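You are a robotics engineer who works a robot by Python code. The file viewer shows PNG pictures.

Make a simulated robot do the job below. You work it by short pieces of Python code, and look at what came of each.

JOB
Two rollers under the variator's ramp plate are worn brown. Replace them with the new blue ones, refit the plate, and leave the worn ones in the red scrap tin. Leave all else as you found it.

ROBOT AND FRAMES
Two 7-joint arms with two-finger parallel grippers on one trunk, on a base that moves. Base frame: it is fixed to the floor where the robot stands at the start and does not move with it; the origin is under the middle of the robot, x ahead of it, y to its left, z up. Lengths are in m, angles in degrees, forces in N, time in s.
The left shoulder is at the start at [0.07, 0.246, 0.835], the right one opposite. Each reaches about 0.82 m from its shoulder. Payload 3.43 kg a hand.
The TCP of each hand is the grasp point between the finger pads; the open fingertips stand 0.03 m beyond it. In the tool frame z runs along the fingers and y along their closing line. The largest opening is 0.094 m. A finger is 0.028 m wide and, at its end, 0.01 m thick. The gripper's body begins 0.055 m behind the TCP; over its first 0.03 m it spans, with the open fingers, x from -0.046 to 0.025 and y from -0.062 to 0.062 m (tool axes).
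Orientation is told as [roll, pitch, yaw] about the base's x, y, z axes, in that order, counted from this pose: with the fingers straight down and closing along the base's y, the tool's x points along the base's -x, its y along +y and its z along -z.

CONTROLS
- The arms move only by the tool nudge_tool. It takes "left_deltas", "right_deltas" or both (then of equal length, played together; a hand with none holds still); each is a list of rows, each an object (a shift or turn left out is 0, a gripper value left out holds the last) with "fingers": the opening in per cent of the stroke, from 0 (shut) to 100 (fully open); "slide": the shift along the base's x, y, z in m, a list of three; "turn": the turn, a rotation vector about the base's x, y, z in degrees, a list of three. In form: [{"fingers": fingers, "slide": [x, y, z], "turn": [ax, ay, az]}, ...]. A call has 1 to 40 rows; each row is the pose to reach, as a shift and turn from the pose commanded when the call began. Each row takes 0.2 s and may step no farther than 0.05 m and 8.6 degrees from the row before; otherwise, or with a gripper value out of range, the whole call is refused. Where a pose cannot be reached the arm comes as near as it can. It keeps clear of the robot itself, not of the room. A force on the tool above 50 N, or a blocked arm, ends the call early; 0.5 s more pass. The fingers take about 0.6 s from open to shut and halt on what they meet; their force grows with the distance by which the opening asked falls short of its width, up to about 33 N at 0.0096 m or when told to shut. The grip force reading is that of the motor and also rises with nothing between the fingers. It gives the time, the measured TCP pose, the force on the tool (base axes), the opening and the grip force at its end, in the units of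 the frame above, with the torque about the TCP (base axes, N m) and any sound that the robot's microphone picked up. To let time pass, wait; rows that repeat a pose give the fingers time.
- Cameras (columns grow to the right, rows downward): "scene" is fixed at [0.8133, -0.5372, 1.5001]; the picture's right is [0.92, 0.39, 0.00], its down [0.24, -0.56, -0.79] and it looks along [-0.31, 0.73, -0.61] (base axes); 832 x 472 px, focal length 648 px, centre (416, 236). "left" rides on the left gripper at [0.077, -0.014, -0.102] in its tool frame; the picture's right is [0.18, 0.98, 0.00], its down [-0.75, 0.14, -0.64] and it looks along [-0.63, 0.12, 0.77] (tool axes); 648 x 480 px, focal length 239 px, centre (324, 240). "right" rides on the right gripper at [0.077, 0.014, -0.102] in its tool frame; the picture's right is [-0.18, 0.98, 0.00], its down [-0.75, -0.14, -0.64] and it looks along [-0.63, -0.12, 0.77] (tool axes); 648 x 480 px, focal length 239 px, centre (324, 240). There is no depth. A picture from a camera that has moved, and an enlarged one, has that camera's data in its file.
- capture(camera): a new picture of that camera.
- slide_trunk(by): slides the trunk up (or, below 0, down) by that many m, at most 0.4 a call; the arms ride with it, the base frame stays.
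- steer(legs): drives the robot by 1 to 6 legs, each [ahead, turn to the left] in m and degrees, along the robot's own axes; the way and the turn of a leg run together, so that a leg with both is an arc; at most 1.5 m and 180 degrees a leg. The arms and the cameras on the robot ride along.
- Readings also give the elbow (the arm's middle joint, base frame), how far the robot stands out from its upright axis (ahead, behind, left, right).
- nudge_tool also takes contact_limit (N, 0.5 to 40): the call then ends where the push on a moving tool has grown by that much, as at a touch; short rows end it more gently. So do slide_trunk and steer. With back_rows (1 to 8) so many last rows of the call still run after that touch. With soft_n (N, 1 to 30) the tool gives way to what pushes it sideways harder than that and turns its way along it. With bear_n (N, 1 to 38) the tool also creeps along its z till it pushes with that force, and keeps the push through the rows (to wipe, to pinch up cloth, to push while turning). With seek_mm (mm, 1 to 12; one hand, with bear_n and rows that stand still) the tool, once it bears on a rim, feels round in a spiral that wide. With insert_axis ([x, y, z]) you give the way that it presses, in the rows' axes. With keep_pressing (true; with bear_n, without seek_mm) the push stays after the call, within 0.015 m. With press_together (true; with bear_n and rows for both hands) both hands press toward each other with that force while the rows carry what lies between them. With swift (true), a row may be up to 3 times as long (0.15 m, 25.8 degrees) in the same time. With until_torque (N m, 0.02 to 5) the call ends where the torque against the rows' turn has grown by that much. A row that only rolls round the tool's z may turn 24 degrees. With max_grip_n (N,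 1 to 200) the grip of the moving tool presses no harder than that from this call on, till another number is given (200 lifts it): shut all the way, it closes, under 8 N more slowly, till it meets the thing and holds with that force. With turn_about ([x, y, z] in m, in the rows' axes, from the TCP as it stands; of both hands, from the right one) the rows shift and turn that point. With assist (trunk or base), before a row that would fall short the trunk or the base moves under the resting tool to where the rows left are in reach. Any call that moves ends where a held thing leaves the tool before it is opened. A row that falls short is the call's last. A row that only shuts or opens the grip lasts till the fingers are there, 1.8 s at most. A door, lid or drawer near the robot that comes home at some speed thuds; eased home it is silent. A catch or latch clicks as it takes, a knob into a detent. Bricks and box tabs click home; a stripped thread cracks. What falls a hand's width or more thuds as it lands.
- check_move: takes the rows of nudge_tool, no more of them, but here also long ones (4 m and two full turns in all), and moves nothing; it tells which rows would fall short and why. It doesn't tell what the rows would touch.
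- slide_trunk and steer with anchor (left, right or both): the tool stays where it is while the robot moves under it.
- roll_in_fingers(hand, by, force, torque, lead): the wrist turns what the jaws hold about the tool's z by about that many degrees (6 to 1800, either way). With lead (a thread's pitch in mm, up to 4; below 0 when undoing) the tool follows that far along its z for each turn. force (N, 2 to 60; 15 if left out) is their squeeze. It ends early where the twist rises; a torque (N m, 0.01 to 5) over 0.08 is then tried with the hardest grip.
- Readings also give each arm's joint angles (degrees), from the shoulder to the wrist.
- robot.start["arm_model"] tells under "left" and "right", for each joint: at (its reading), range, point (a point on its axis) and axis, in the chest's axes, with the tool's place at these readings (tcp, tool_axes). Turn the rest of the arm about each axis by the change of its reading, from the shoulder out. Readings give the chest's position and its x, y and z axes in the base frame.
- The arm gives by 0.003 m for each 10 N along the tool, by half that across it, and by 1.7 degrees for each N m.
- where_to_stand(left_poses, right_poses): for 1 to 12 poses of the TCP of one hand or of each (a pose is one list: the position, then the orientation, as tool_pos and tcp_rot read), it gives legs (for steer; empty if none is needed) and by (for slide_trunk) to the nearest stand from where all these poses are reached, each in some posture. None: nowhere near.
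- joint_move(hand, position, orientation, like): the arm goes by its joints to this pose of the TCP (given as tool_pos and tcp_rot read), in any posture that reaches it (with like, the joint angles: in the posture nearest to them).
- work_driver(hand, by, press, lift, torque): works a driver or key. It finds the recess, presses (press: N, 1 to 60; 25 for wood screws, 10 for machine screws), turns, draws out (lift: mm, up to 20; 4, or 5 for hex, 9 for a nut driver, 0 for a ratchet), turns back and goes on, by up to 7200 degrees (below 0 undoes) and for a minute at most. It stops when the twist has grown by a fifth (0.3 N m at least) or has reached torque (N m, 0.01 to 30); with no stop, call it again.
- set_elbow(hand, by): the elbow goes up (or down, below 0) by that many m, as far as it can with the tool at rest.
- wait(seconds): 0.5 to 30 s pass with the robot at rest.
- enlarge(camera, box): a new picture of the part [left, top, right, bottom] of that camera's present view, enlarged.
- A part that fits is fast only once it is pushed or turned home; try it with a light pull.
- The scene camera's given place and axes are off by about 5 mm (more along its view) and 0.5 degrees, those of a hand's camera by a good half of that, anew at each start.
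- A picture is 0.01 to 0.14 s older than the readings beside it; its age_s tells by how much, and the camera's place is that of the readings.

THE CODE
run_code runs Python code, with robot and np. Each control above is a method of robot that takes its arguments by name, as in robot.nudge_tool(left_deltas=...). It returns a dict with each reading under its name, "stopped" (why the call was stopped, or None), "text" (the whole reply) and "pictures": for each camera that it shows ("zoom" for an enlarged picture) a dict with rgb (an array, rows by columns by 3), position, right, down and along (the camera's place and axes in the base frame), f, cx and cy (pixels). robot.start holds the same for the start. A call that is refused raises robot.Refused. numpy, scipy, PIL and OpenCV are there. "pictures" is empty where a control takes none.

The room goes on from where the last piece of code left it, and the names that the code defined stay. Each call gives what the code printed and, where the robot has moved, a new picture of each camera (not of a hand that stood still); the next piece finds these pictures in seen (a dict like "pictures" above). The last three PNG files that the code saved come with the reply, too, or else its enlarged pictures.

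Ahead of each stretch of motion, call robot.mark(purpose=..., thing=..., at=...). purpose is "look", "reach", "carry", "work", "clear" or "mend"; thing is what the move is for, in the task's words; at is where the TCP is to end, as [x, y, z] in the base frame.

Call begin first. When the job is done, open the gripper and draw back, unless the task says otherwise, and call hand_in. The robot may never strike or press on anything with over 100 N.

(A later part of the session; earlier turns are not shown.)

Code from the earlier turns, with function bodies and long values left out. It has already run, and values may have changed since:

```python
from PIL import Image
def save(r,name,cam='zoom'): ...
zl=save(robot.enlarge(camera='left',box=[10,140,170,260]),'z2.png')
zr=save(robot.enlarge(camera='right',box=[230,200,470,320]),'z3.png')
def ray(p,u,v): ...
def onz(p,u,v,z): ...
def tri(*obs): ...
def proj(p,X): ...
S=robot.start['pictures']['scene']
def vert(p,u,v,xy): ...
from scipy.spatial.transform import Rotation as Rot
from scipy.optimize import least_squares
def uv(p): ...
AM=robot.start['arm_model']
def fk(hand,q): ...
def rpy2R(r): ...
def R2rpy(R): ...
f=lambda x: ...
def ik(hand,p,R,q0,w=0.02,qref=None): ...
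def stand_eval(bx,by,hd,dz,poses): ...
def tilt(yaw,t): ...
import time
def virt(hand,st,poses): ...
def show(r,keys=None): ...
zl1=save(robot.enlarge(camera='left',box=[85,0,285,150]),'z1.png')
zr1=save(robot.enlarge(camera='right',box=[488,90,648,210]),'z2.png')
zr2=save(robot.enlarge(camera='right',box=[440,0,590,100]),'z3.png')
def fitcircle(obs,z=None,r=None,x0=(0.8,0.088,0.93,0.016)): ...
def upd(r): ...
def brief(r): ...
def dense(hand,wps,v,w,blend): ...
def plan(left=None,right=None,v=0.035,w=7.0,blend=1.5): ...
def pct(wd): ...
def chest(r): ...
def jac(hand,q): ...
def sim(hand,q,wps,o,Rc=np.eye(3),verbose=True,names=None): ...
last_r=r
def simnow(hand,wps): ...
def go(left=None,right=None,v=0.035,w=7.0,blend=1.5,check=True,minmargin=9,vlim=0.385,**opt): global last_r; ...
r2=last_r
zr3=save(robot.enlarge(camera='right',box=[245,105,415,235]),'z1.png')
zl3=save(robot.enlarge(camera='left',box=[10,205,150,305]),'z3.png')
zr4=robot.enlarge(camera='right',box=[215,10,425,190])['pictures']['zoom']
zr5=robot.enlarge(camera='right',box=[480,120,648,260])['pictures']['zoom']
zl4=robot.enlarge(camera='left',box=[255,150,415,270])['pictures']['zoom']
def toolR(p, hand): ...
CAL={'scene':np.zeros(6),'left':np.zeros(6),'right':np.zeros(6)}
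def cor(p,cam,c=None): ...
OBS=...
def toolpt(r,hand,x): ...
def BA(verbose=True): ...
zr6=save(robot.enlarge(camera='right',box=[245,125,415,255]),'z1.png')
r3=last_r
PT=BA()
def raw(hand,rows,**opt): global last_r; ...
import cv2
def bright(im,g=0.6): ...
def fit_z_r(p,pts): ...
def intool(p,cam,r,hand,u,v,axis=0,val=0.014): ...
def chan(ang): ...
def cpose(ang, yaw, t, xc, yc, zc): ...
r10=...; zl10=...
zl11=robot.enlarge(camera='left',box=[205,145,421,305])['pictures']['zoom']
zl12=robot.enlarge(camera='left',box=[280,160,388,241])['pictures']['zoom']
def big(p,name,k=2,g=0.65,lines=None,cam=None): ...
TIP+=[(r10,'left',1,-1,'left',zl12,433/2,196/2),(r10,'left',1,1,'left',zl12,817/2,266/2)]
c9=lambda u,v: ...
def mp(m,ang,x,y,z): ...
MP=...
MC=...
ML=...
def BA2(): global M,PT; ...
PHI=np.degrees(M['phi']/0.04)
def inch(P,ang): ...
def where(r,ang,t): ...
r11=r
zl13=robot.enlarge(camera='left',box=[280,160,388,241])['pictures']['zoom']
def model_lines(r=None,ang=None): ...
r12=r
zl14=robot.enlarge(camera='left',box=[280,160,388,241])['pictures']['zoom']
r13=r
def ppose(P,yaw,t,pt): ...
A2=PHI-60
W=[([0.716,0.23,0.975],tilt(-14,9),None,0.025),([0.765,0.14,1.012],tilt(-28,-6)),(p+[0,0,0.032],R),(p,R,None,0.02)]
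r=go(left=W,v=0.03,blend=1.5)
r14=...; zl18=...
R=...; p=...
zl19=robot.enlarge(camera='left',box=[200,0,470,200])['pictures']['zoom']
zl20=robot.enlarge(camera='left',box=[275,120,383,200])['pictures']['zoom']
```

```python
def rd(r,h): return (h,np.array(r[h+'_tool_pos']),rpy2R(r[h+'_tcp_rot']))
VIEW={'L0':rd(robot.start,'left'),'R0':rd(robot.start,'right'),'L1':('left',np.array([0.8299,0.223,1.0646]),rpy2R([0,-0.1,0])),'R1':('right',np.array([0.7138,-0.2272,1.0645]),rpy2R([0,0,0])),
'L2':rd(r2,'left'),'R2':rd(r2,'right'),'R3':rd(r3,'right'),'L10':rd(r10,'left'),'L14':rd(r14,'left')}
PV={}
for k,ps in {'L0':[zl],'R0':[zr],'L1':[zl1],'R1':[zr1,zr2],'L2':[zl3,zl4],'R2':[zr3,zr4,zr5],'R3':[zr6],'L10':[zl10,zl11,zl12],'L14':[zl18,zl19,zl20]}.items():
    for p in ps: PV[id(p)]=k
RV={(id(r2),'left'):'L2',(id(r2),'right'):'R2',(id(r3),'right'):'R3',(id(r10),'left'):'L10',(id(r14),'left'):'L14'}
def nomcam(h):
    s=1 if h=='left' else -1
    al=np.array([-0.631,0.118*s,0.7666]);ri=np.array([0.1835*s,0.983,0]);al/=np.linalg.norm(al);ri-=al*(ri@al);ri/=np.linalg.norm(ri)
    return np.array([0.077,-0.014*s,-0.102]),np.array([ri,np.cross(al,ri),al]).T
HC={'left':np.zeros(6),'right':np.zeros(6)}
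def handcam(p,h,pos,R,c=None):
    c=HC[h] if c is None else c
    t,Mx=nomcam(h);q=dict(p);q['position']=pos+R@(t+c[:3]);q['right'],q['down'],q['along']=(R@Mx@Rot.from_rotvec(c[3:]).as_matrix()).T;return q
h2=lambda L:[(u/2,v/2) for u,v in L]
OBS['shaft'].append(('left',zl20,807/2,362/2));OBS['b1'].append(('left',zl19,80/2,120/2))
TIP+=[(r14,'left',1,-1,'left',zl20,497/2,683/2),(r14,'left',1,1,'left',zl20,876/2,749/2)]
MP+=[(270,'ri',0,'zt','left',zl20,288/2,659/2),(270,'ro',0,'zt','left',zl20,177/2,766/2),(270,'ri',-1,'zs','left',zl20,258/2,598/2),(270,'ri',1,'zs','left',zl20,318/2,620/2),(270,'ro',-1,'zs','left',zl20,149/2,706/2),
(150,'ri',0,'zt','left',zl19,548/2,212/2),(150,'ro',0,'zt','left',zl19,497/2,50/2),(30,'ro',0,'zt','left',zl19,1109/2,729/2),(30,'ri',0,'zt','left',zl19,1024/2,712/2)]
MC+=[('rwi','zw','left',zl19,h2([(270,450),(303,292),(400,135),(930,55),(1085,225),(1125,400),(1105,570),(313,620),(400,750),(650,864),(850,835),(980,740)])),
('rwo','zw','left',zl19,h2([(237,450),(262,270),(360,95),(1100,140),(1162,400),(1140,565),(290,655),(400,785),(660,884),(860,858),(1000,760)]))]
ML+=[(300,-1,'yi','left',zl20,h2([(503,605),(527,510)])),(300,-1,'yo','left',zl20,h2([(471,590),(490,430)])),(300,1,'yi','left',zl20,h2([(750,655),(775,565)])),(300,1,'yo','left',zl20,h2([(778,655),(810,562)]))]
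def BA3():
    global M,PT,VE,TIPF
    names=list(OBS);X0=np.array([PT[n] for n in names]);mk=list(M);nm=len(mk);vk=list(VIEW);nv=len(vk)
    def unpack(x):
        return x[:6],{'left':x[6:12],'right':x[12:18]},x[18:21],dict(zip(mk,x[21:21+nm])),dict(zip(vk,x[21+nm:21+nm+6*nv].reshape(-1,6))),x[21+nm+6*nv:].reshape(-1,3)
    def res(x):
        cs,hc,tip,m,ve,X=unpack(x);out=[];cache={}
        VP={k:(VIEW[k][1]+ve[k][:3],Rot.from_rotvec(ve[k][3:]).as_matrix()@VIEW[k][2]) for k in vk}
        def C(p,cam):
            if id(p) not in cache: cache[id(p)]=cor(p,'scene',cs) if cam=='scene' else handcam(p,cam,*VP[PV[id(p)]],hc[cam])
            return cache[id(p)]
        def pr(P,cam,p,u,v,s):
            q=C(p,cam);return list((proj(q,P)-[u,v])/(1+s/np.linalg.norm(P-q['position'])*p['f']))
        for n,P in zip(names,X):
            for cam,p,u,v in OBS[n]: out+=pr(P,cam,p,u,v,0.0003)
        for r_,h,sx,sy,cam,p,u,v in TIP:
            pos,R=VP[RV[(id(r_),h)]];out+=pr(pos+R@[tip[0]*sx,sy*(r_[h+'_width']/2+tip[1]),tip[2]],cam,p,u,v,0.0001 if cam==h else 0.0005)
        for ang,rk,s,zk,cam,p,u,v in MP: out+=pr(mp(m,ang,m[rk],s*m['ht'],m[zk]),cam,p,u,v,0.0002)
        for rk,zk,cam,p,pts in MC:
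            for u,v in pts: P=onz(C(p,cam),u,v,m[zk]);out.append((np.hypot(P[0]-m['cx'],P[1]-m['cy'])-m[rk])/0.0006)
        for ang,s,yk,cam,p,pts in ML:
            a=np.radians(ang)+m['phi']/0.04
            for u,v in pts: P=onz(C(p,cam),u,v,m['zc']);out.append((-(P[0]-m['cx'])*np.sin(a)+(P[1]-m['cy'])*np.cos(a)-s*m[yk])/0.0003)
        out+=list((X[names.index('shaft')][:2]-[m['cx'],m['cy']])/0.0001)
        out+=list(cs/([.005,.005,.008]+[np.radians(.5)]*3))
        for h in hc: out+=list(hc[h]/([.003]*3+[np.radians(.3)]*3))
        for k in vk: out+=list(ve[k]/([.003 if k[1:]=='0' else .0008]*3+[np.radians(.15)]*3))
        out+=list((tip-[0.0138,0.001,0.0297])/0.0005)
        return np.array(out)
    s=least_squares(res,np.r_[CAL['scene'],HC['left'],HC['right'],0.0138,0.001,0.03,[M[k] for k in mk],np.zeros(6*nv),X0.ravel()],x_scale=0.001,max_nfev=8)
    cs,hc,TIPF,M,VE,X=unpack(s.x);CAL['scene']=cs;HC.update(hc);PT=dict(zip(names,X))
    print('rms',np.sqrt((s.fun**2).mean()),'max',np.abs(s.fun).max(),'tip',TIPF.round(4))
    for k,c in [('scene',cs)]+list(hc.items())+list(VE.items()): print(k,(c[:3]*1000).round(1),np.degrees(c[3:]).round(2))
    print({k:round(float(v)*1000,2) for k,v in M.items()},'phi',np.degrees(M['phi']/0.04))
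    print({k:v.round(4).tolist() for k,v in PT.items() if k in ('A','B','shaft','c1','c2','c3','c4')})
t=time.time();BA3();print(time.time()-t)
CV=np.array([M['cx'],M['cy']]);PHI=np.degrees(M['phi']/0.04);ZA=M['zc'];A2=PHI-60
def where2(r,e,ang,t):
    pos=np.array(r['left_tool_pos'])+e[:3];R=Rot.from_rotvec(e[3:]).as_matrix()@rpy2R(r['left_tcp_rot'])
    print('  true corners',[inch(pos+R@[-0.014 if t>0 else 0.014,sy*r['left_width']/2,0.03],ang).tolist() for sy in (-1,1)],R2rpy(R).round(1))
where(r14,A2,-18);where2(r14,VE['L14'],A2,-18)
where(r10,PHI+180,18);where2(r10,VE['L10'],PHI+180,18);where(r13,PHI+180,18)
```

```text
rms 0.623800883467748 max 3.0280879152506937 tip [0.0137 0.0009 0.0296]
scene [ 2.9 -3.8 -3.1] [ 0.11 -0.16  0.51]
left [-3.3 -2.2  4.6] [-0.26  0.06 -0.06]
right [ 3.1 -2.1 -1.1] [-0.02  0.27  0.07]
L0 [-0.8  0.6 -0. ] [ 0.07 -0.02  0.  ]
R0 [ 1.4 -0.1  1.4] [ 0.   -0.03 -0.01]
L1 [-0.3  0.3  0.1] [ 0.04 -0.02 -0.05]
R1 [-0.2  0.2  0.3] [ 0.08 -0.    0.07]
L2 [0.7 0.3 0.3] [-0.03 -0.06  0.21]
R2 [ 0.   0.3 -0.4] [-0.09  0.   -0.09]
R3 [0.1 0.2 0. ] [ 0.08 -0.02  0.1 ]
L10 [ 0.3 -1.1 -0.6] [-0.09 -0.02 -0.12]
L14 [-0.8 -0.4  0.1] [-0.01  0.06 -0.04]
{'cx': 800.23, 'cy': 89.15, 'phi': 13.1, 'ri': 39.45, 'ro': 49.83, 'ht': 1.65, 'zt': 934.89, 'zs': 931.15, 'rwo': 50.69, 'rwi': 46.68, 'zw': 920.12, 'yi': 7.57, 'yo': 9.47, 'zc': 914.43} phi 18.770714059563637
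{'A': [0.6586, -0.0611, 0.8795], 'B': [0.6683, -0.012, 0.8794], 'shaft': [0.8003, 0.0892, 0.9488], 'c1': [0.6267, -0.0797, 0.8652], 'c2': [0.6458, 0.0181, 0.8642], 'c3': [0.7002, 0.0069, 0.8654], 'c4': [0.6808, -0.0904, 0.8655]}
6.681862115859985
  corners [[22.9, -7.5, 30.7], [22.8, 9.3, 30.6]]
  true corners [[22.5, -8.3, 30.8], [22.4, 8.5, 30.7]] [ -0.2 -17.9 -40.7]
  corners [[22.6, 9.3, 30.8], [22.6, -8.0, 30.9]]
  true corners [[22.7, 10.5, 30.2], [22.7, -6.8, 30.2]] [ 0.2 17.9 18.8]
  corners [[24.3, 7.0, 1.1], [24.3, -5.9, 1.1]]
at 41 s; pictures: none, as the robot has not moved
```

```python
er2,et2=chan(A2)
d=er2*0.0009+et2*0.0010
rows=[{'slide':(d+[0,0,-z]).tolist(),'turn':[0,0,-0.5]} for z in (0.003,0.008,0.013,0.018,0.022,0.026,0.0292)]
r=raw('left',rows,contact_limit=5);r15=r
where(r,A2,-18)
zl21=robot.enlarge(camera='left',box=[265,120,400,220])['pictures']['zoom']
zs15=robot.enlarge(camera='scene',box=[550,275,660,360])['pictures']['zoom']
def big2(p,name,r,k=2,g=0.65,shift=np.zeros(3),hand='left'):
    q=handcam(p,hand,np.array(r[hand+'_tool_pos'])+shift,rpy2R(r[hand+'_tcp_rot']))
    im=bright(cv2.resize(p['rgb'],None,fx=k,fy=k,interpolation=cv2.INTER_CUBIC),g).copy()
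    r_=dict(r);r_['left_tool_pos']=np.array(r['left_tool_pos'])+shift
    for P,col in model_lines(r_ if hand=='left' else None):
        pts=np.array([proj(q,X) for X in P])*k
        cv2.polylines(im,[np.round(pts*16).astype(np.int32)],False,col,1,cv2.LINE_AA,4)
    Image.fromarray(im).save(name)
big2(zl21,'z1.png',r);big(zs15,'z2.png',1.5)
```

```text
t 43.1 stopped: stopped in row 7 (left hand): the force on the tool changed by as much as was asked; the commanded pose now lies on the row's line, as far along as the tool got
  left [0.821, 0.0727, 0.9554] [-0.1, -17.9, -41.3] F [-0.4, 0.0, 0.2] M [0.0, 0.02, 0.03] w 0.0168 gf 0.1 elbow [0.5983, 0.2064, 1.4054] q [139.4, 6.7, 14.9, 111.8, -11.3, -17.5, -17.0]
  right [0.6987, -0.33, 1.0004] [-0.1, 0.2, 20.0] F [0.2, -0.3, -1.8] M [-0.01, 0.03, 0.02] w 0.0305 gf 33.1 elbow [0.4936, -0.5695, 1.3003] q [143.3, 64.7, 30.5, 132.0, -56.3, -83.5, 58.6]
  > left joints allow a turn about the tool's z of: [210.0, -180.0]
  > stops so far: 1
  > stopped in row 7 (left hand): the force on the tool changed by as much as was asked; the commanded pose now lies on the row's line, as far along as the tool got
  corners [[22.3, -7.1, 8.1], [22.4, 9.7, 8.1]]
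at 43 s; pictures: scene, left, z1.png, z2.png
```

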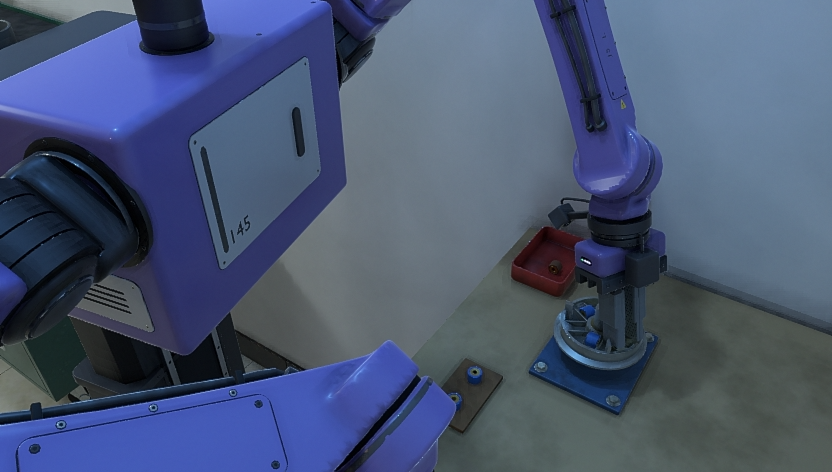

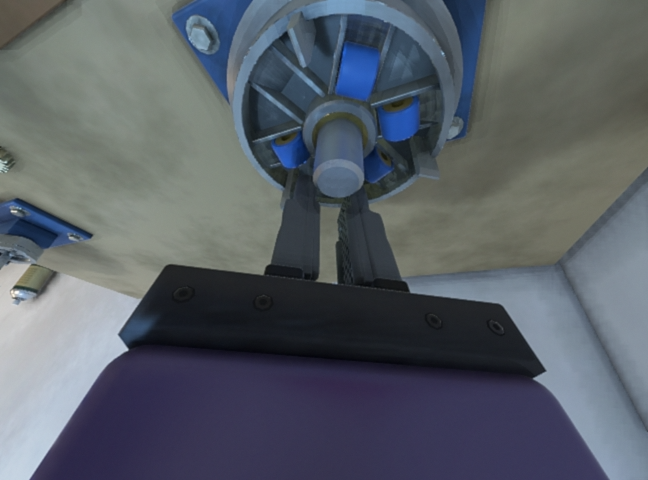

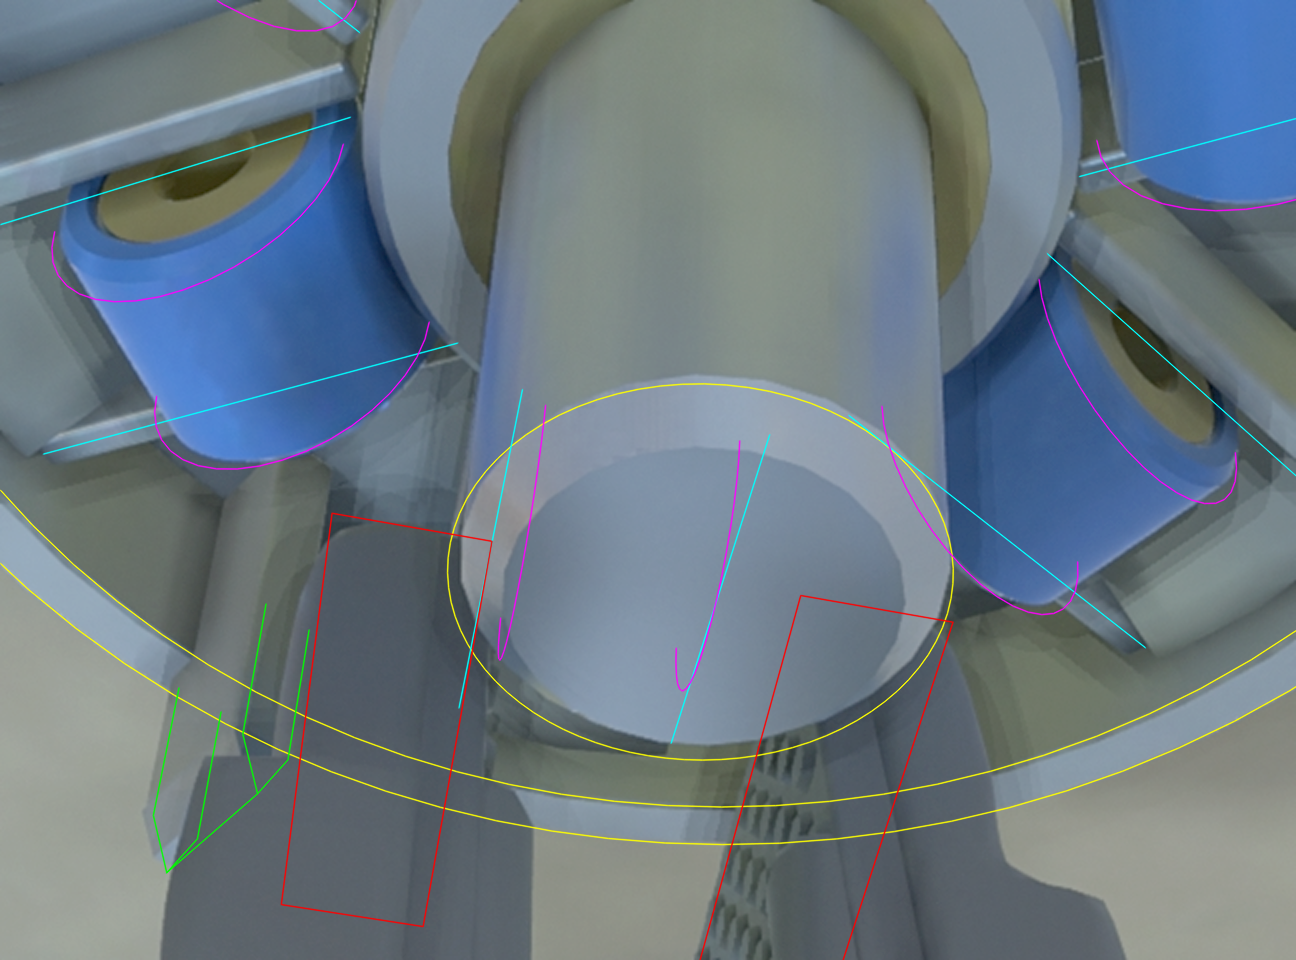

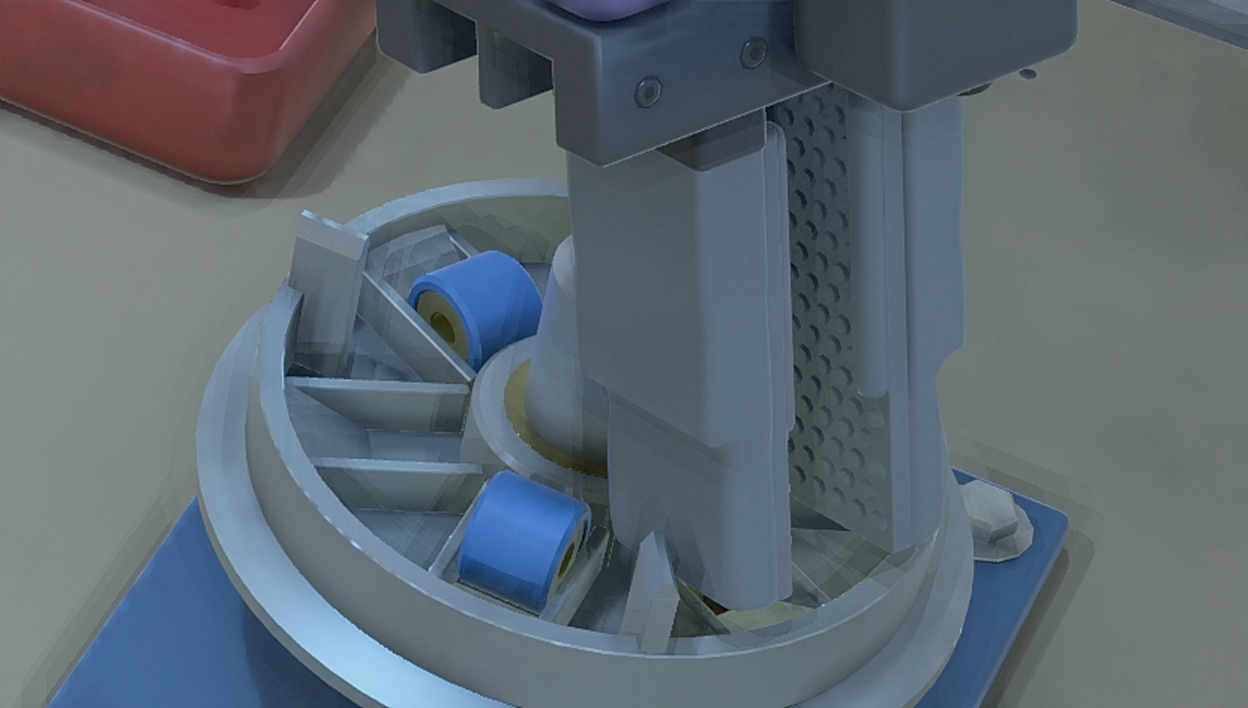

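```python
d=er2*0.0008
r=raw('left',[{'slide':(d+[0,0,-z]).tolist()} for z in (0.002,0.004,0.0055,0.0068)],contact_limit=6);r16=r
where(r,A2,-18)
zl22=robot.enlarge(camera='left',box=[265,120,400,220])['pictures']['zoom']
zs16=robot.enlarge(camera='scene',box=[550,275,660,360])['pictures']['zoom']
big2(zl22,'z1.png',r);big(zs16,'z2.png',1.5)
```

```text
t 44.3 stopped: None
  left [0.8239, 0.0713, 0.9483] [-0.2, -17.9, -41.3] F [0.2, 0.1, -0.5] M [0.04, -0.01, 0.0] w 0.0168 gf 0.0 elbow [0.6046, 0.2011, 1.4023] q [138.3, 6.4, 14.8, 111.4, -11.5, -16.8, -17.2]
  right [0.6989, -0.3299, 1.0003] [-0.1, 0.2, 20.0] F [-0.2, 0.8, -2.0] M [0.01, 0.01, -0.02] w 0.0305 gf 32.9 elbow [0.4936, -0.5695, 1.3003] q [143.3, 64.7, 30.5, 132.0, -56.3, -83.5, 58.6]
  > left joints allow a turn about the tool's z of: [210.0, -180.0]
  > stops so far: 1
  corners [[25.4, -6.3, 1.1], [25.5, 10.5, 1.0]]
at 44 s; pictures: scene, left, z1.png, z2.png
```

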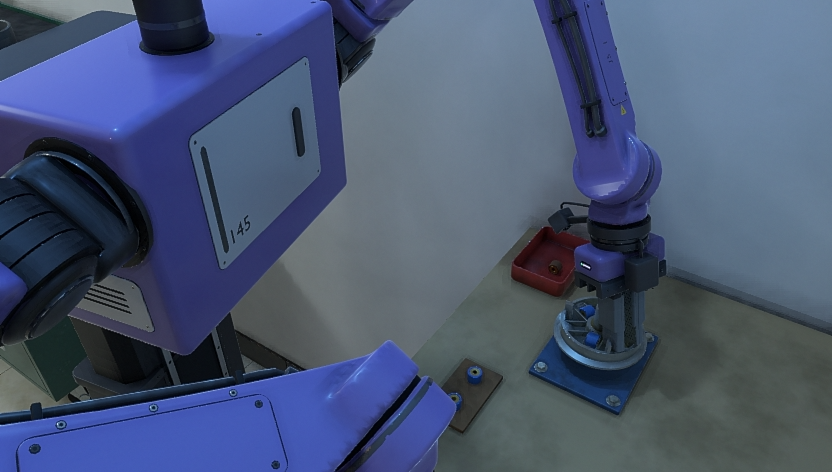

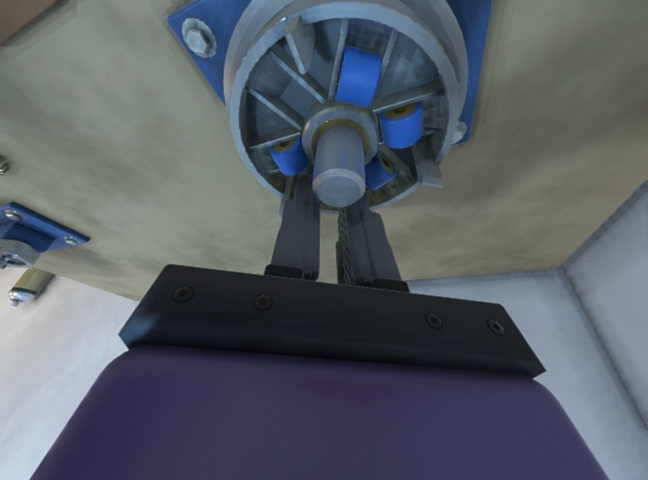

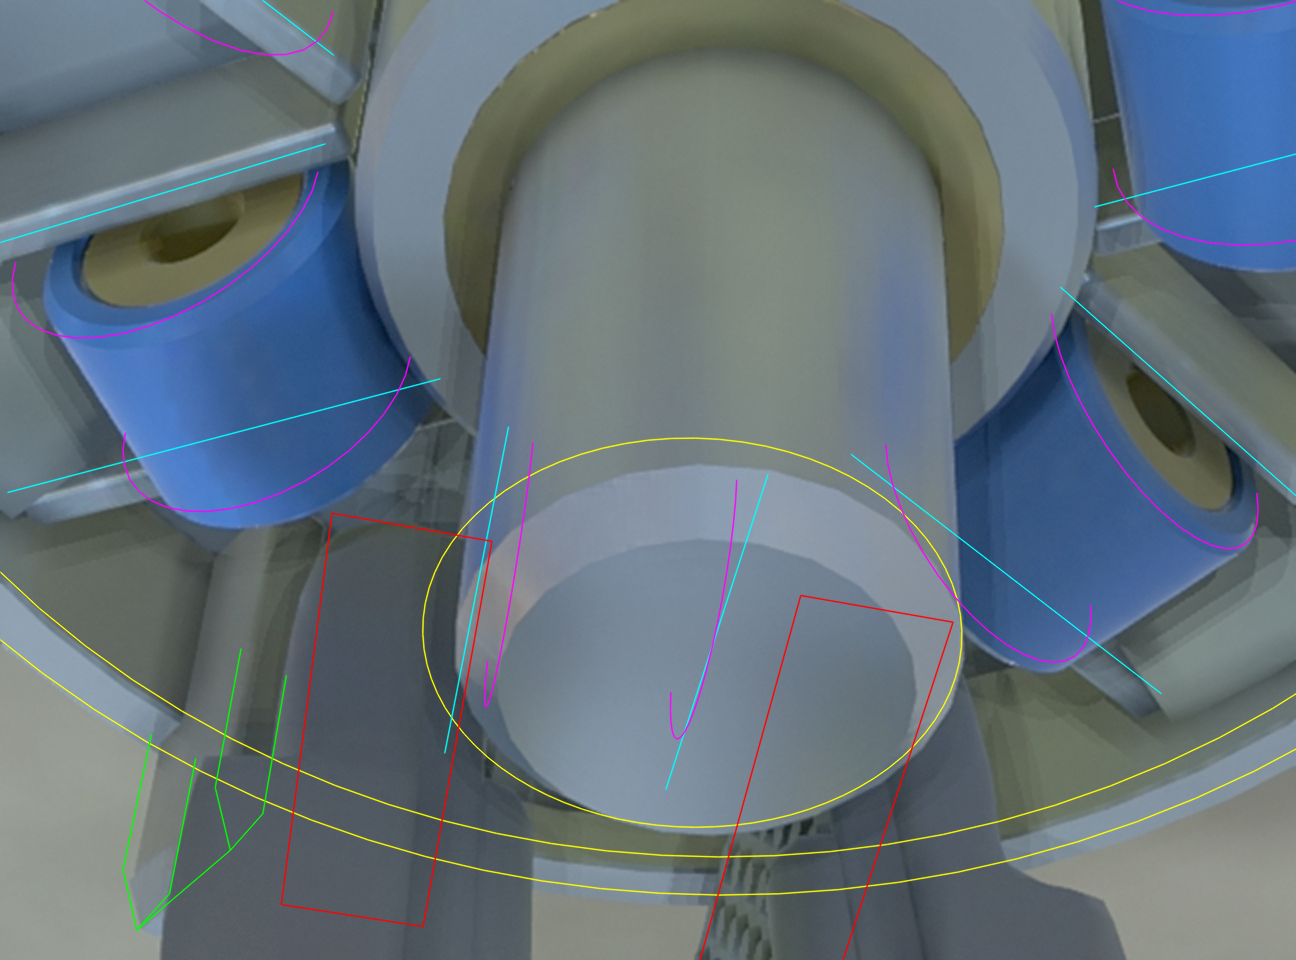

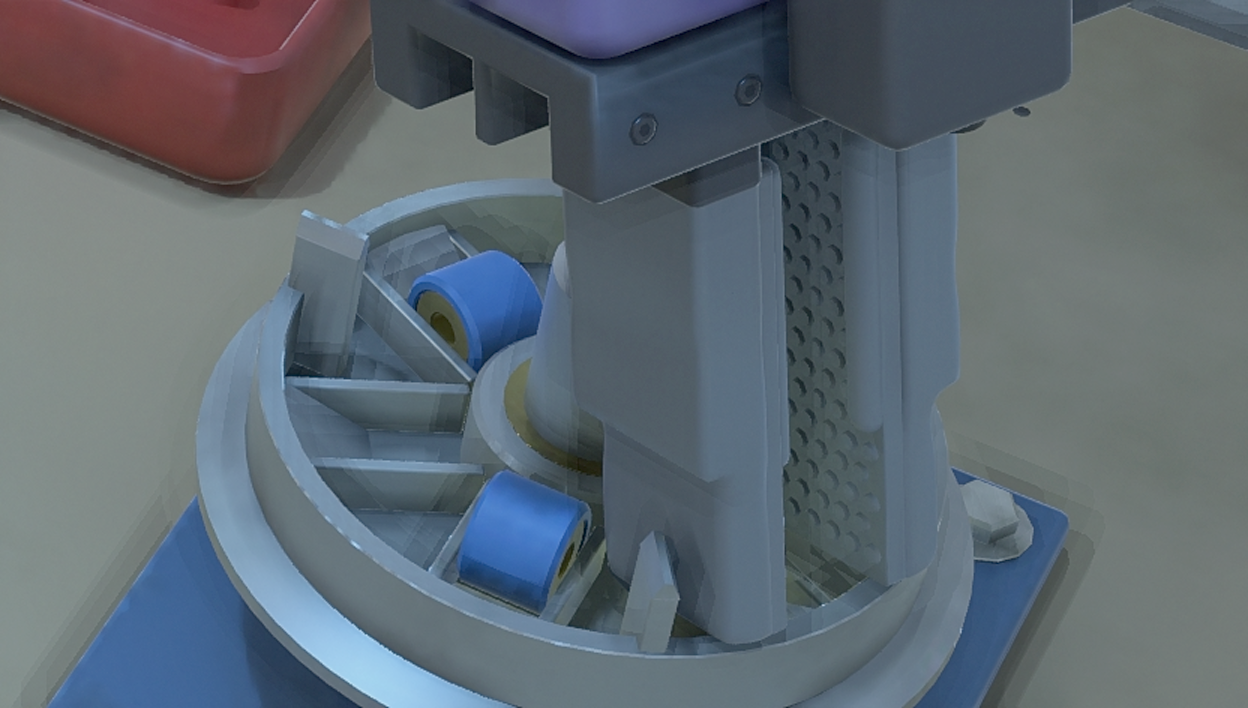

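```python
d=-et2*0.0007
r=raw('left',[{'slide':d.tolist(),'fingers':0},{'slide':d.tolist(),'fingers':0}]);r17=r
where(r,A2,-18)
zl23=robot.enlarge(camera='left',box=[200,0,470,200])['pictures']['zoom']
zl23b=robot.enlarge(camera='left',box=[265,120,400,220])['pictures']['zoom']
if 0.010<r['left_width']<0.0150:
    robot.mark(purpose='carry',thing='second worn brown roller',at=[0.70,0.235,0.90])
    r=raw('left',[{'slide':[0,0,z]} for z in (0.003,0.008,0.013,0.018,0.023,0.028,0.033)],contact_limit=8);r18=r
    where(r,A2,-18)
zl24=robot.enlarge(camera='left',box=[265,120,400,220])['pictures']['zoom']
zl24b=robot.enlarge(camera='left',box=[200,0,470,200])['pictures']['zoom']
zs17=robot.enlarge(camera='scene',box=[550,275,660,360])['pictures']['zoom']
big(zl24,'z1.png',1.5);big(zs17,'z2.png',1.5)
```

```text
t 45.0 stopped: None
  left [0.8223, 0.0696, 0.9487] [-0.2, -18.0, -41.3] F [-0.3, -3.0, 0.6] M [-0.07, 0.0, 0.0] w 0.0131 gf 32.7 elbow [0.6046, 0.2011, 1.4023] q [138.3, 6.5, 14.8, 111.5, -11.6, -16.6, -17.3]
  right [0.6989, -0.3302, 1.0002] [-0.1, 0.2, 20.0] F [-0.9, -0.2, -1.7] M [-0.03, 0.0, -0.01] w 0.0305 gf 32.7 elbow [0.4936, -0.5695, 1.3003] q [143.3, 64.7, 30.5, 132.0, -56.3, -83.5, 58.6]
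  > left joints allow a turn about the tool's z of: [210.0, -180.0]
  > stops so far: 1
  corners [[25.4, -6.8, 1.4], [25.5, 6.3, 1.4]]
t 47.0 stopped: None
  left [0.8222, 0.0717, 0.9819] [-0.4, -17.9, -41.4] F [0.1, 1.1, -0.3] M [0.02, 0.0, 0.04] w 0.0131 gf 32.3 elbow [0.5852, 0.2074, 1.4192] q [143.4, 7.6, 15.5, 112.7, -9.8, -21.5, -15.8]
  right [0.6988, -0.3299, 1.0003] [-0.1, 0.2, 20.0] F [-0.7, -0.2, -1.5] M [0.02, 0.0, 0.0] w 0.0305 gf 32.2 elbow [0.4936, -0.5695, 1.3003] q [143.3, 64.7, 30.5, 132.0, -56.3, -83.5, 58.6]
  > left joints allow a turn about the tool's z of: [210.0, -170.0]
  > stops so far: 1
  corners [[23.9, -5.4, 34.7], [24.0, 7.7, 34.6]]
at 47 s; pictures: scene, left, z1.png, z2.png
```

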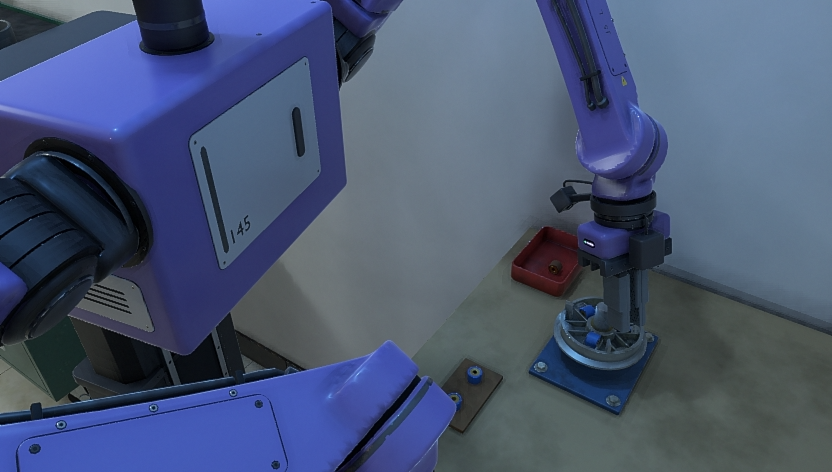

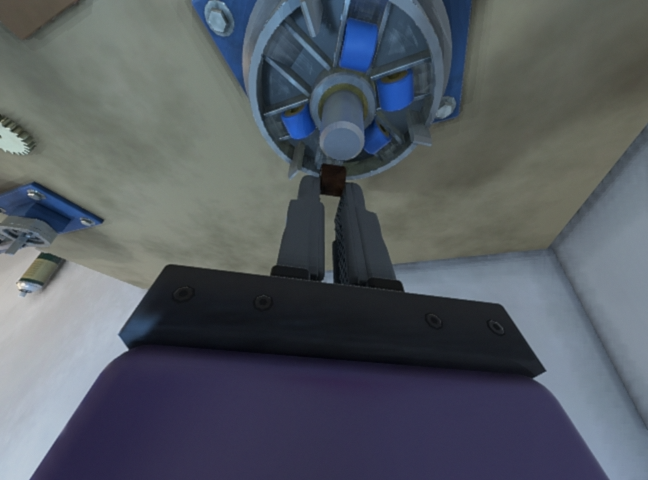

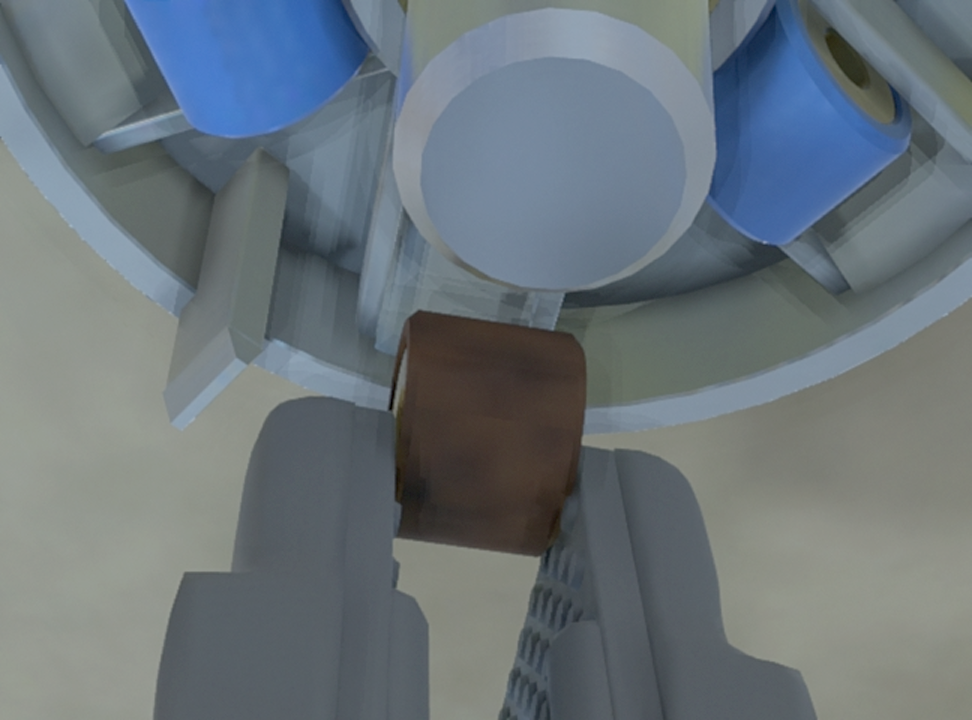

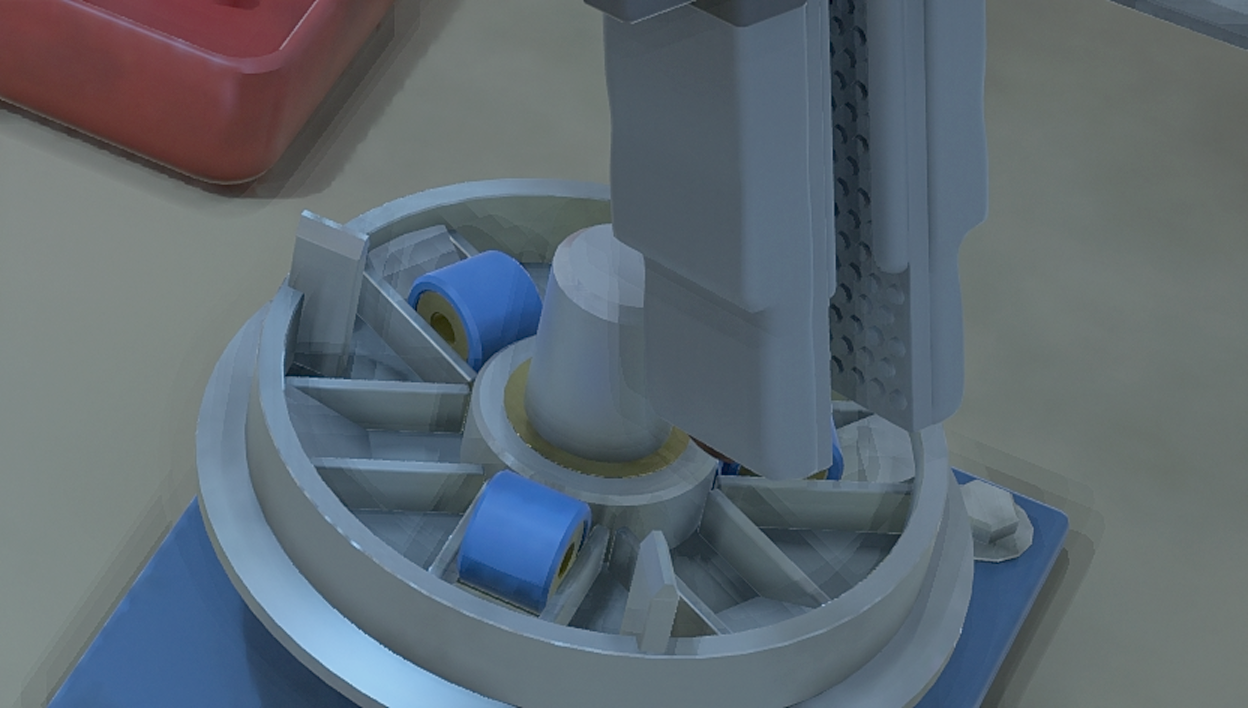

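```python
print('first worn',onz(cor(S,'scene'),556,267,0.871))
ROLL2=np.array([0.0105,0,0.033])
W=[(*ppose([0.81,0.09,0.98],-36,-12,ROLL2),),(*ppose([0.74,0.17,0.975],-22,-2,ROLL2),),(*ppose([0.685,0.24,0.935],-11,6,ROLL2),),(*ppose([0.685,0.24,0.8755],-11,6,ROLL2),None,0.02)]
simnow('left',W)
robot.mark(purpose='carry',thing='second worn brown roller',at=W[-1][0].round(4).tolist())
r=go(left=W,v=0.03,blend=1.5)
```

```text
first worn [0.71322954 0.23683105 0.871     ]
   [0.813 0.088 1.014] q [150.   5.  14. 113.  -4. -33.  -9.] elbow [0.56 0.2  1.44] vmax 0.312 margin 20
   [0.749 0.167 1.008] q [157.   6.   4. 123.  -1. -38.  -2.] elbow [0.53 0.2  1.46] vmax 0.303 margin 13
   [0.699 0.237 0.967] q [153.   8.  -7. 126.  -2. -37.  -2.] elbow [0.55 0.22 1.44] vmax 0.324 margin 14
   [0.699 0.237 0.907] q [141.   9.  -7. 123.  -5. -27.  -4.] elbow [0.59 0.22 1.41] vmax 0.335 margin 18
t 50.0 stopped: None
  left [0.6968, 0.2362, 0.9113] [0.5, 5.4, -10.9] F [-3.0, 2.2, 12.8] M [0.13, -0.1, 0.06] w 0.0131 gf 32.6 elbow [0.5896, 0.2201, 1.4081] q [141.6, 7.8, -6.7, 123.9, -4.7, -26.1, -3.7]
  right [0.6973, -0.331, 1.0006] [-0.2, 0.0, 20.0] F [-0.3, 0.3, -2.1] M [0.0, 0.0, -0.02] w 0.0305 gf 32.7 elbow [0.4917, -0.5711, 1.2971] q [143.3, 64.7, 30.5, 132.0, -56.4, -83.5, 58.6]
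  > left joints allow a turn about the tool's z of: [230.0, -160.0]
  > stops so far: 1
  left elbow v 0.331
at 50 s; pictures: scene, left
```

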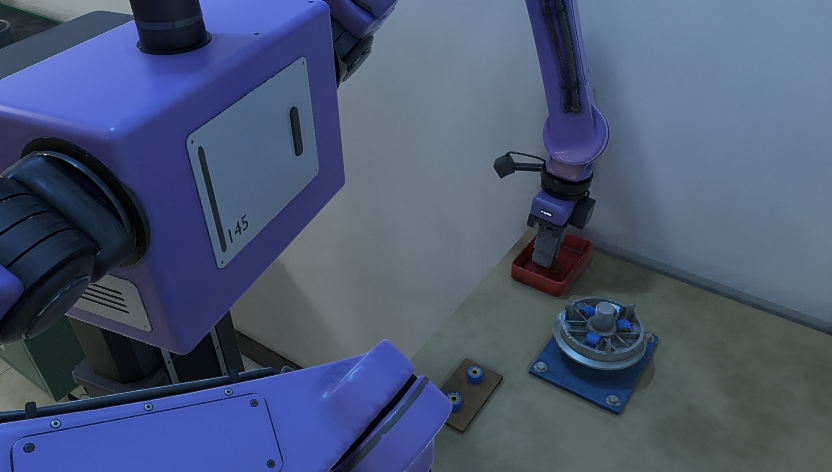

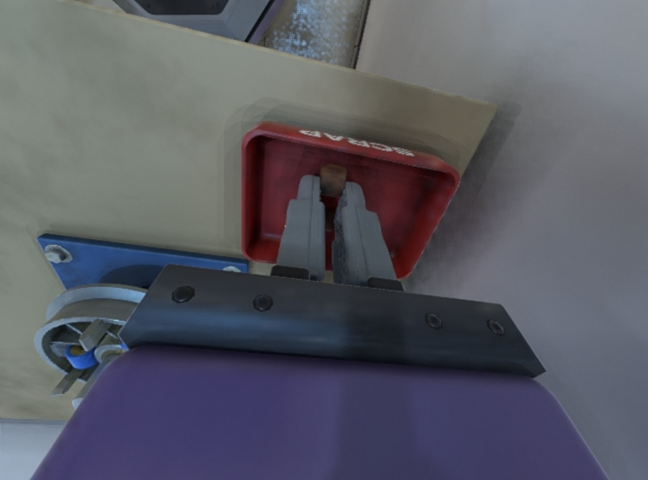

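```python
robot.mark(purpose='clear',thing='second worn brown roller',at=[0.695,0.237,0.915])
r=raw('left',[{'slide':[-0.003,0.0006,0.0045]},{'slide':[-0.003,0.0006,0.0045],'fingers':pct(0.027)},{'slide':[-0.003,0.0006,0.0045],'fingers':pct(0.027)}])
zl25=save(robot.enlarge(camera='left',box=[230,110,470,290]),'z1.png')
RB=np.array([0.6683,-0.012,0.8724]);RA=np.array([0.6586,-0.0611,0.8724])
tipP=np.array([0,0,0.03])
o,Rc=chest(last_r);q0=last_r['left_joint angles']
for nm,RR in (('B',RB),('A',RA)):
  for (y1,t1,y2,t2,y3,t3) in [(-25,30,-101,-48,-11,18),(-11,30,-90,-48,0,18),(0,30,-75,-48,15,18),(-11,-25,79,50,-11,18),(30,-25,79,50,-11,18),(-60,30,-60,-48,30,18)]:
    W=[ppose([0.69,0.23,0.95],-11,6,tipP),ppose(RR+[0,0,0.05],y1,t1,tipP),ppose(RR,y1,t1,tipP),ppose(RR+[0,0,0.04],y1,t1,tipP),ppose(RR+[0,0,0.03],y2,t2,tipP),ppose(RR,y2,t2,tipP),ppose(RR+[0,0,0.04],y3,t3,tipP),ppose(RR,y3,t3,tipP)]
    q,res=sim('left',q0,W,o,Rc,verbose=False);print(nm,(y1,t1,y2,t2,y3,t3),[(float(a),round(b)) for a,b in res][1:])
```

```text
t 51.0 stopped: None
  left [0.6944, 0.2392, 0.9119] [0.3, 5.9, -11.0] F [0.6, 0.1, -0.9] M [-0.01, -0.01, 0.02] w 0.0269 gf 0.0 elbow [0.5881, 0.2238, 1.4102] q [142.1, 8.1, -6.9, 124.4, -4.7, -26.4, -3.9]
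  right [0.6994, -0.3302, 0.9997] [-0.2, 0.1, 20.0] F [-0.5, 0.5, -1.9] M [0.02, 0.03, -0.01] w 0.0305 gf 32.9 elbow [0.4911, -0.5697, 1.2964] q [143.4, 64.7, 30.5, 132.0, -56.3, -83.5, 58.6]
  > left joints allow a turn about the tool's z of: [230.0, -160.0]
  > stops so far: 1
B (-25, 30, -101, -48, -11, 18) [(0.308, 3), (0.181, 0), (0.181, 1), (0.501, 4), (0.5, 21), (0.492, 3), (0.176, 0)]
B (-11, 30, -90, -48, 0, 18) [(0.309, 6), (0.198, 4), (0.198, 4), (0.503, 6), (0.503, 15), (0.492, 3), (0.177, 1)]
B (0, 30, -75, -48, 15, 18) [(0.309, 9), (0.211, 6), (0.211, 7), (0.468, 6), (0.467, 7), (0.452, 3), (0.177, 1)]
B (-11, -25, 79, 50, -11, 18) [(0.31, -5), (0.111, -12), (0.112, -10), (0.427, -4), (0.431, 22), (0.42, 10), (0.21, 7)]
B (30, -25, 79, 50, -11, 18) [(0.305, -24), (0.022, -31), (0.023, -29), (0.418, -23), (0.422, 22), (0.411, 7), (0.198, 5)]
B (-60, 30, -60, -48, 30, 18) [(0.307, -3), (0.144, -7), (0.144, -6), (0.339, -2), (0.338, 2), (0.332, 3), (0.195, 5)]
A (-25, 30, -101, -48, -11, 18) [(0.308, -2), (0.158, -5), (0.158, -4), (0.474, -1), (0.473, 21), (0.462, -2), (0.149, -5)]
A (-11, 30, -90, -48, 0, 18) [(0.308, 2), (0.174, -1), (0.174, -1), (0.465, 2), (0.464, 15), (0.447, -2), (0.149, -5)]
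A (0, 30, -75, -48, 15, 18) [(0.309, 4), (0.187, 1), (0.187, 2), (0.392, 4), (0.389, 8), (0.376, -3), (0.148, -5)]
A (-11, -25, 79, 50, -11, 18) [(0.31, -11), (0.074, -19), (0.076, -17), (0.413, -11), (0.416, 21), (0.403, 4), (0.181, 2)]
A (30, -25, 79, 50, -11, 18) [(0.306, -26), (0.009, -34), (0.009, -32), (0.4, -26), (0.404, 22), (0.39, 1), (0.166, -2)]
A (-60, 30, -60, -48, 30, 18) [(0.307, -8), (0.122, -12), (0.122, -11), (0.246, -7), (0.242, 3), (0.238, 1), (0.164, -1)]
at 51 s; pictures: scene, left, z1.png
```

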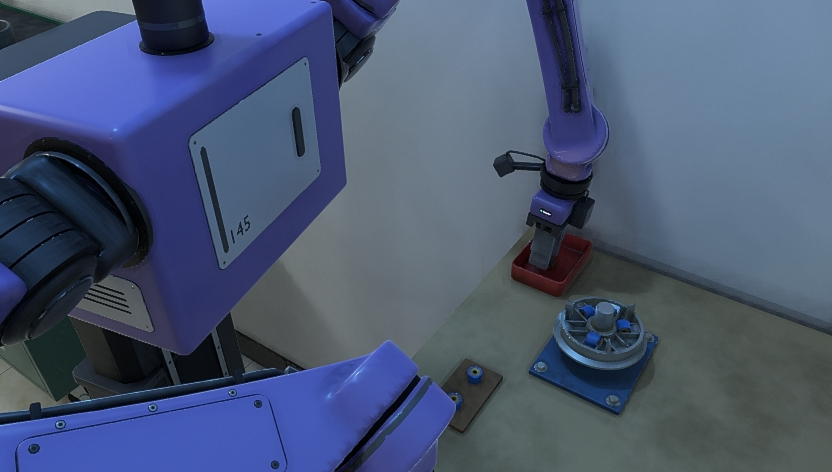

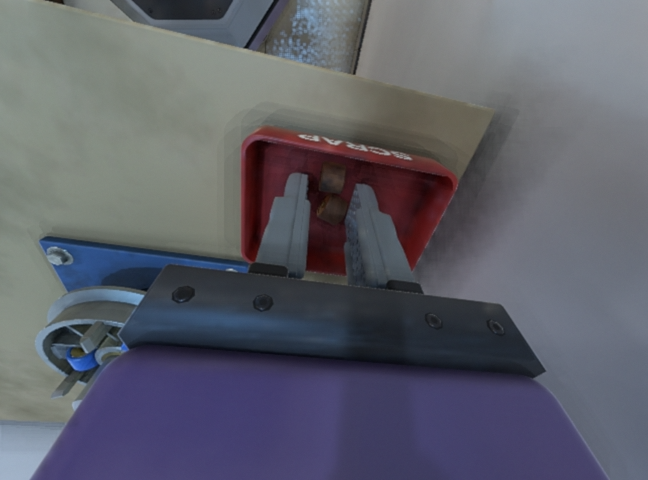

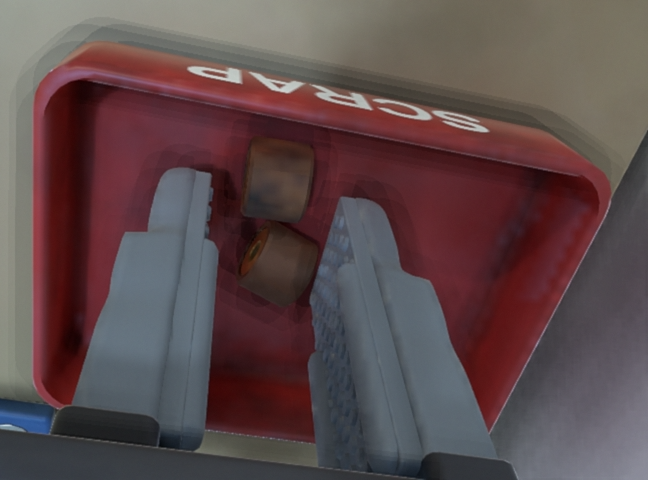

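```python
def rodr(a,t):
    K=np.array([[0,-a[2],a[1]],[a[2],0,-a[0]],[-a[1],a[0],0]]);return np.eye(3)+np.sin(t)*K+(1-np.cos(t))*K@K
AMn={h:(np.array(AM[h]['point']),np.array(AM[h]['axis'])/np.linalg.norm(AM[h]['axis'],axis=1)[:,None],np.array(AM[h]['at']),np.array(AM[h]['tcp']),np.array(AM[h]['tool_axes']).T) for h in AM}
def fkj(hand,q):
    P,A,at,tcp,TA=AMn[hand];R=np.eye(3);t=np.zeros(3);pts=np.zeros((7,3));ax=np.zeros((7,3));dq=np.radians(q-at)
    for i in range(7):
        pts[i]=R@P[i]+t;ax[i]=R@A[i];Ri=rodr(A[i],dq[i]);t=t+R@(P[i]-Ri@P[i]);R=R@Ri
    p=R@tcp+t;return p,R@TA,np.vstack([np.cross(ax,p-pts).T,ax.T]),pts
def rlog(R):
    v=np.array([R[2,1]-R[1,2],R[0,2]-R[2,0],R[1,0]-R[0,1]])/2;s=np.linalg.norm(v);c=(np.trace(R)-1)/2
    return v if s<1e-9 else v/s*np.arctan2(s,c)
def sim(hand,q,wps,o,Rc=np.eye(3),verbose=True):
    q=np.array(q,float);rg=np.array(AM[hand]['range']);res=[]
    for wp in wps:
        pt=Rc.T@(np.array(wp[0])-o);Rt=Rc.T@wp[1]
        p0,R0_,_,_=fkj(hand,q);rv=rlog(Rt@R0_.T);an=np.linalg.norm(rv);ax=rv/max(an,1e-9)
        n=int(max(np.linalg.norm(pt-p0)/0.02,np.degrees(an)/5))+1;vmax=-1;mmin=999;q6=999
        for s in list(range(1,n+1))+[n]:
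            pp=p0+(pt-p0)*s/n;RR=rodr(ax,an*s/n)@R0_
            for it in range(2):
                p,R,J,pts=fkj(hand,q);e=np.r_[pp-p,rlog(RR@R.T)]
                q=q+np.degrees(J.T@np.linalg.solve(J@J.T+1e-5*np.eye(6),e))
            el=Rc@pts[3]+o;vmax=max(vmax,uv(el)[1]);mmin=min(mmin,np.minimum(q-rg[:,0],rg[:,1]-q).min());q6=min(q6,abs(q[5]))
        if verbose: print('  ',np.round(wp[0],3),R2rpy(wp[1]).round(0),'q',q.round(0),'elbow',el.round(2),'vmax',vmax,'margin',round(mmin),'q6min',round(q6))
        res.append((vmax,mmin))
    return q,res
def swivel(hand,q,deg):
    # self-motion: positive moves the elbow toward +y
    q=np.array(q,float);p0,R0_,_,_=fkj(hand,q)
    for k in range(int(abs(deg))):
        p,R,J,pts=fkj(hand,q);n=np.linalg.svd(J)[2][-1]
        de=fkj(hand,q+n*0.1)[3][3]-pts[3];n=n*np.sign(de[1])*np.sign(deg)*0.1/np.linalg.norm(de)*0.004
        q=q+n;p,R,J,pts=fkj(hand,q);q=q+np.degrees(np.linalg.pinv(J)@np.r_[p0-p,rlog(R0_@R.T)])
    return q
A1=PHI+180
def cycle(RR,y1,t1,LD,y2,t2,y3,t3,ch):
    hov=cpose(A1,PHI,18,23.3,1,35) if ch==1 else cpose(A2,A2,-18,23.3,1,35)
    low=cpose(A1,PHI,18,23.3,1,1) if ch==1 else cpose(A2,A2,-18,23.3,1,1)
    return [ppose(RR+[0,0,0.04],y1,t1,tipP),ppose(RR,y1,t1,tipP),ppose(RR+[0,0,0.04],y1,t1,tipP),ppose(LD+[0,0,0.03],y2,t2,tipP),ppose(LD,y2,t2,tipP),ppose(LD+[0,0,0.035],y2,t2*0.8,tipP),ppose(LD+[0,0,0.04],y3,t3,tipP),ppose(LD,y3,t3,tipP),ppose(LD+[0,0,0.09],y3,t3,tipP),hov,low,hov]
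qs,_=sim('left',q0,[ppose([0.69,0.23,0.95],-11,6,tipP),ppose([0.67,0.08,0.95],-5,22,tipP)],o,Rc)
out=[]
import itertools
t=time.time()
for sw in (0,8,16):
  qq=swivel('left',qs,sw)
  for (y1,t1),LD,(y2,t2),sg,t3 in itertools.product([(-11,30),(5,30)],[np.array([0.775,-0.06,0.87]),np.array([0.665,-0.035,0.875])],[(-30,-48),(-50,-48),(-70,-48)],(1,-1),(0,)):
    q,res=sim('left',qq,cycle(RA,y1,t1,LD,y2,t2,y2+90*sg,t3,2),o,Rc,verbose=False)
    out.append((round(min(b for a,b in res)),float(max(a for a,b in res)),sw,y1,t1,LD.tolist(),y2,t2,y2+90*sg,t3))
print(time.time()-t)
for x in sorted(out,key=lambda x:-min(x[0],(0.41-x[1])*300))[:14]: print(x)
```

```text
[0.693 0.229 0.98 ] [  0.   6. -11.] q [156.   7.  -6. 128.  -1. -38.  -1.] elbow [0.53 0.22 1.45] vmax 0.329 margin 14 q6min 29
   [0.681 0.079 0.978] [ 0. 22. -5.] q [147.  -7.  14. 117.  19. -60.  25.] elbow [0.57 0.13 1.43] vmax 0.306 margin 15 q6min 41
6.979400634765625
(7, 0.367, 8, 5, 30, [0.775, -0.06, 0.87], -50, -48, -140, 0)
(5, 0.393, 16, 5, 30, [0.775, -0.06, 0.87], -50, -48, -140, 0)
(4, 0.371, 8, -11, 30, [0.775, -0.06, 0.87], -50, -48, -140, 0)
(4, 0.372, 8, -11, 30, [0.665, -0.035, 0.875], -70, -48, -160, 0)
(4, 0.368, 8, 5, 30, [0.665, -0.035, 0.875], -70, -48, -160, 0)
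(4, 0.397, 16, -11, 30, [0.775, -0.06, 0.87], -50, -48, -140, 0)
(4, 0.401, 16, 5, 30, [0.665, -0.035, 0.875], -70, -48, -160, 0)
(2, 0.339, 0, 5, 30, [0.775, -0.06, 0.87], -50, -48, -140, 0)
(2, 0.404, 0, 5, 30, [0.665, -0.035, 0.875], -70, -48, -160, 0)
(12, 0.409, 16, 5, 30, [0.775, -0.06, 0.87], -70, -48, -160, 0)
(8, 0.411, 16, -11, 30, [0.775, -0.06, 0.87], -70, -48, -160, 0)
(-1, 0.342, 0, -11, 30, [0.775, -0.06, 0.87], -50, -48, -140, 0)
(-1, 0.398, 0, -11, 30, [0.665, -0.035, 0.875], -70, -48, -160, 0)
(-2, 0.345, 0, -11, 30, [0.665, -0.035, 0.875], -50, -48, -140, 0)
at 51 s; pictures: none, as the robot has not moved
```

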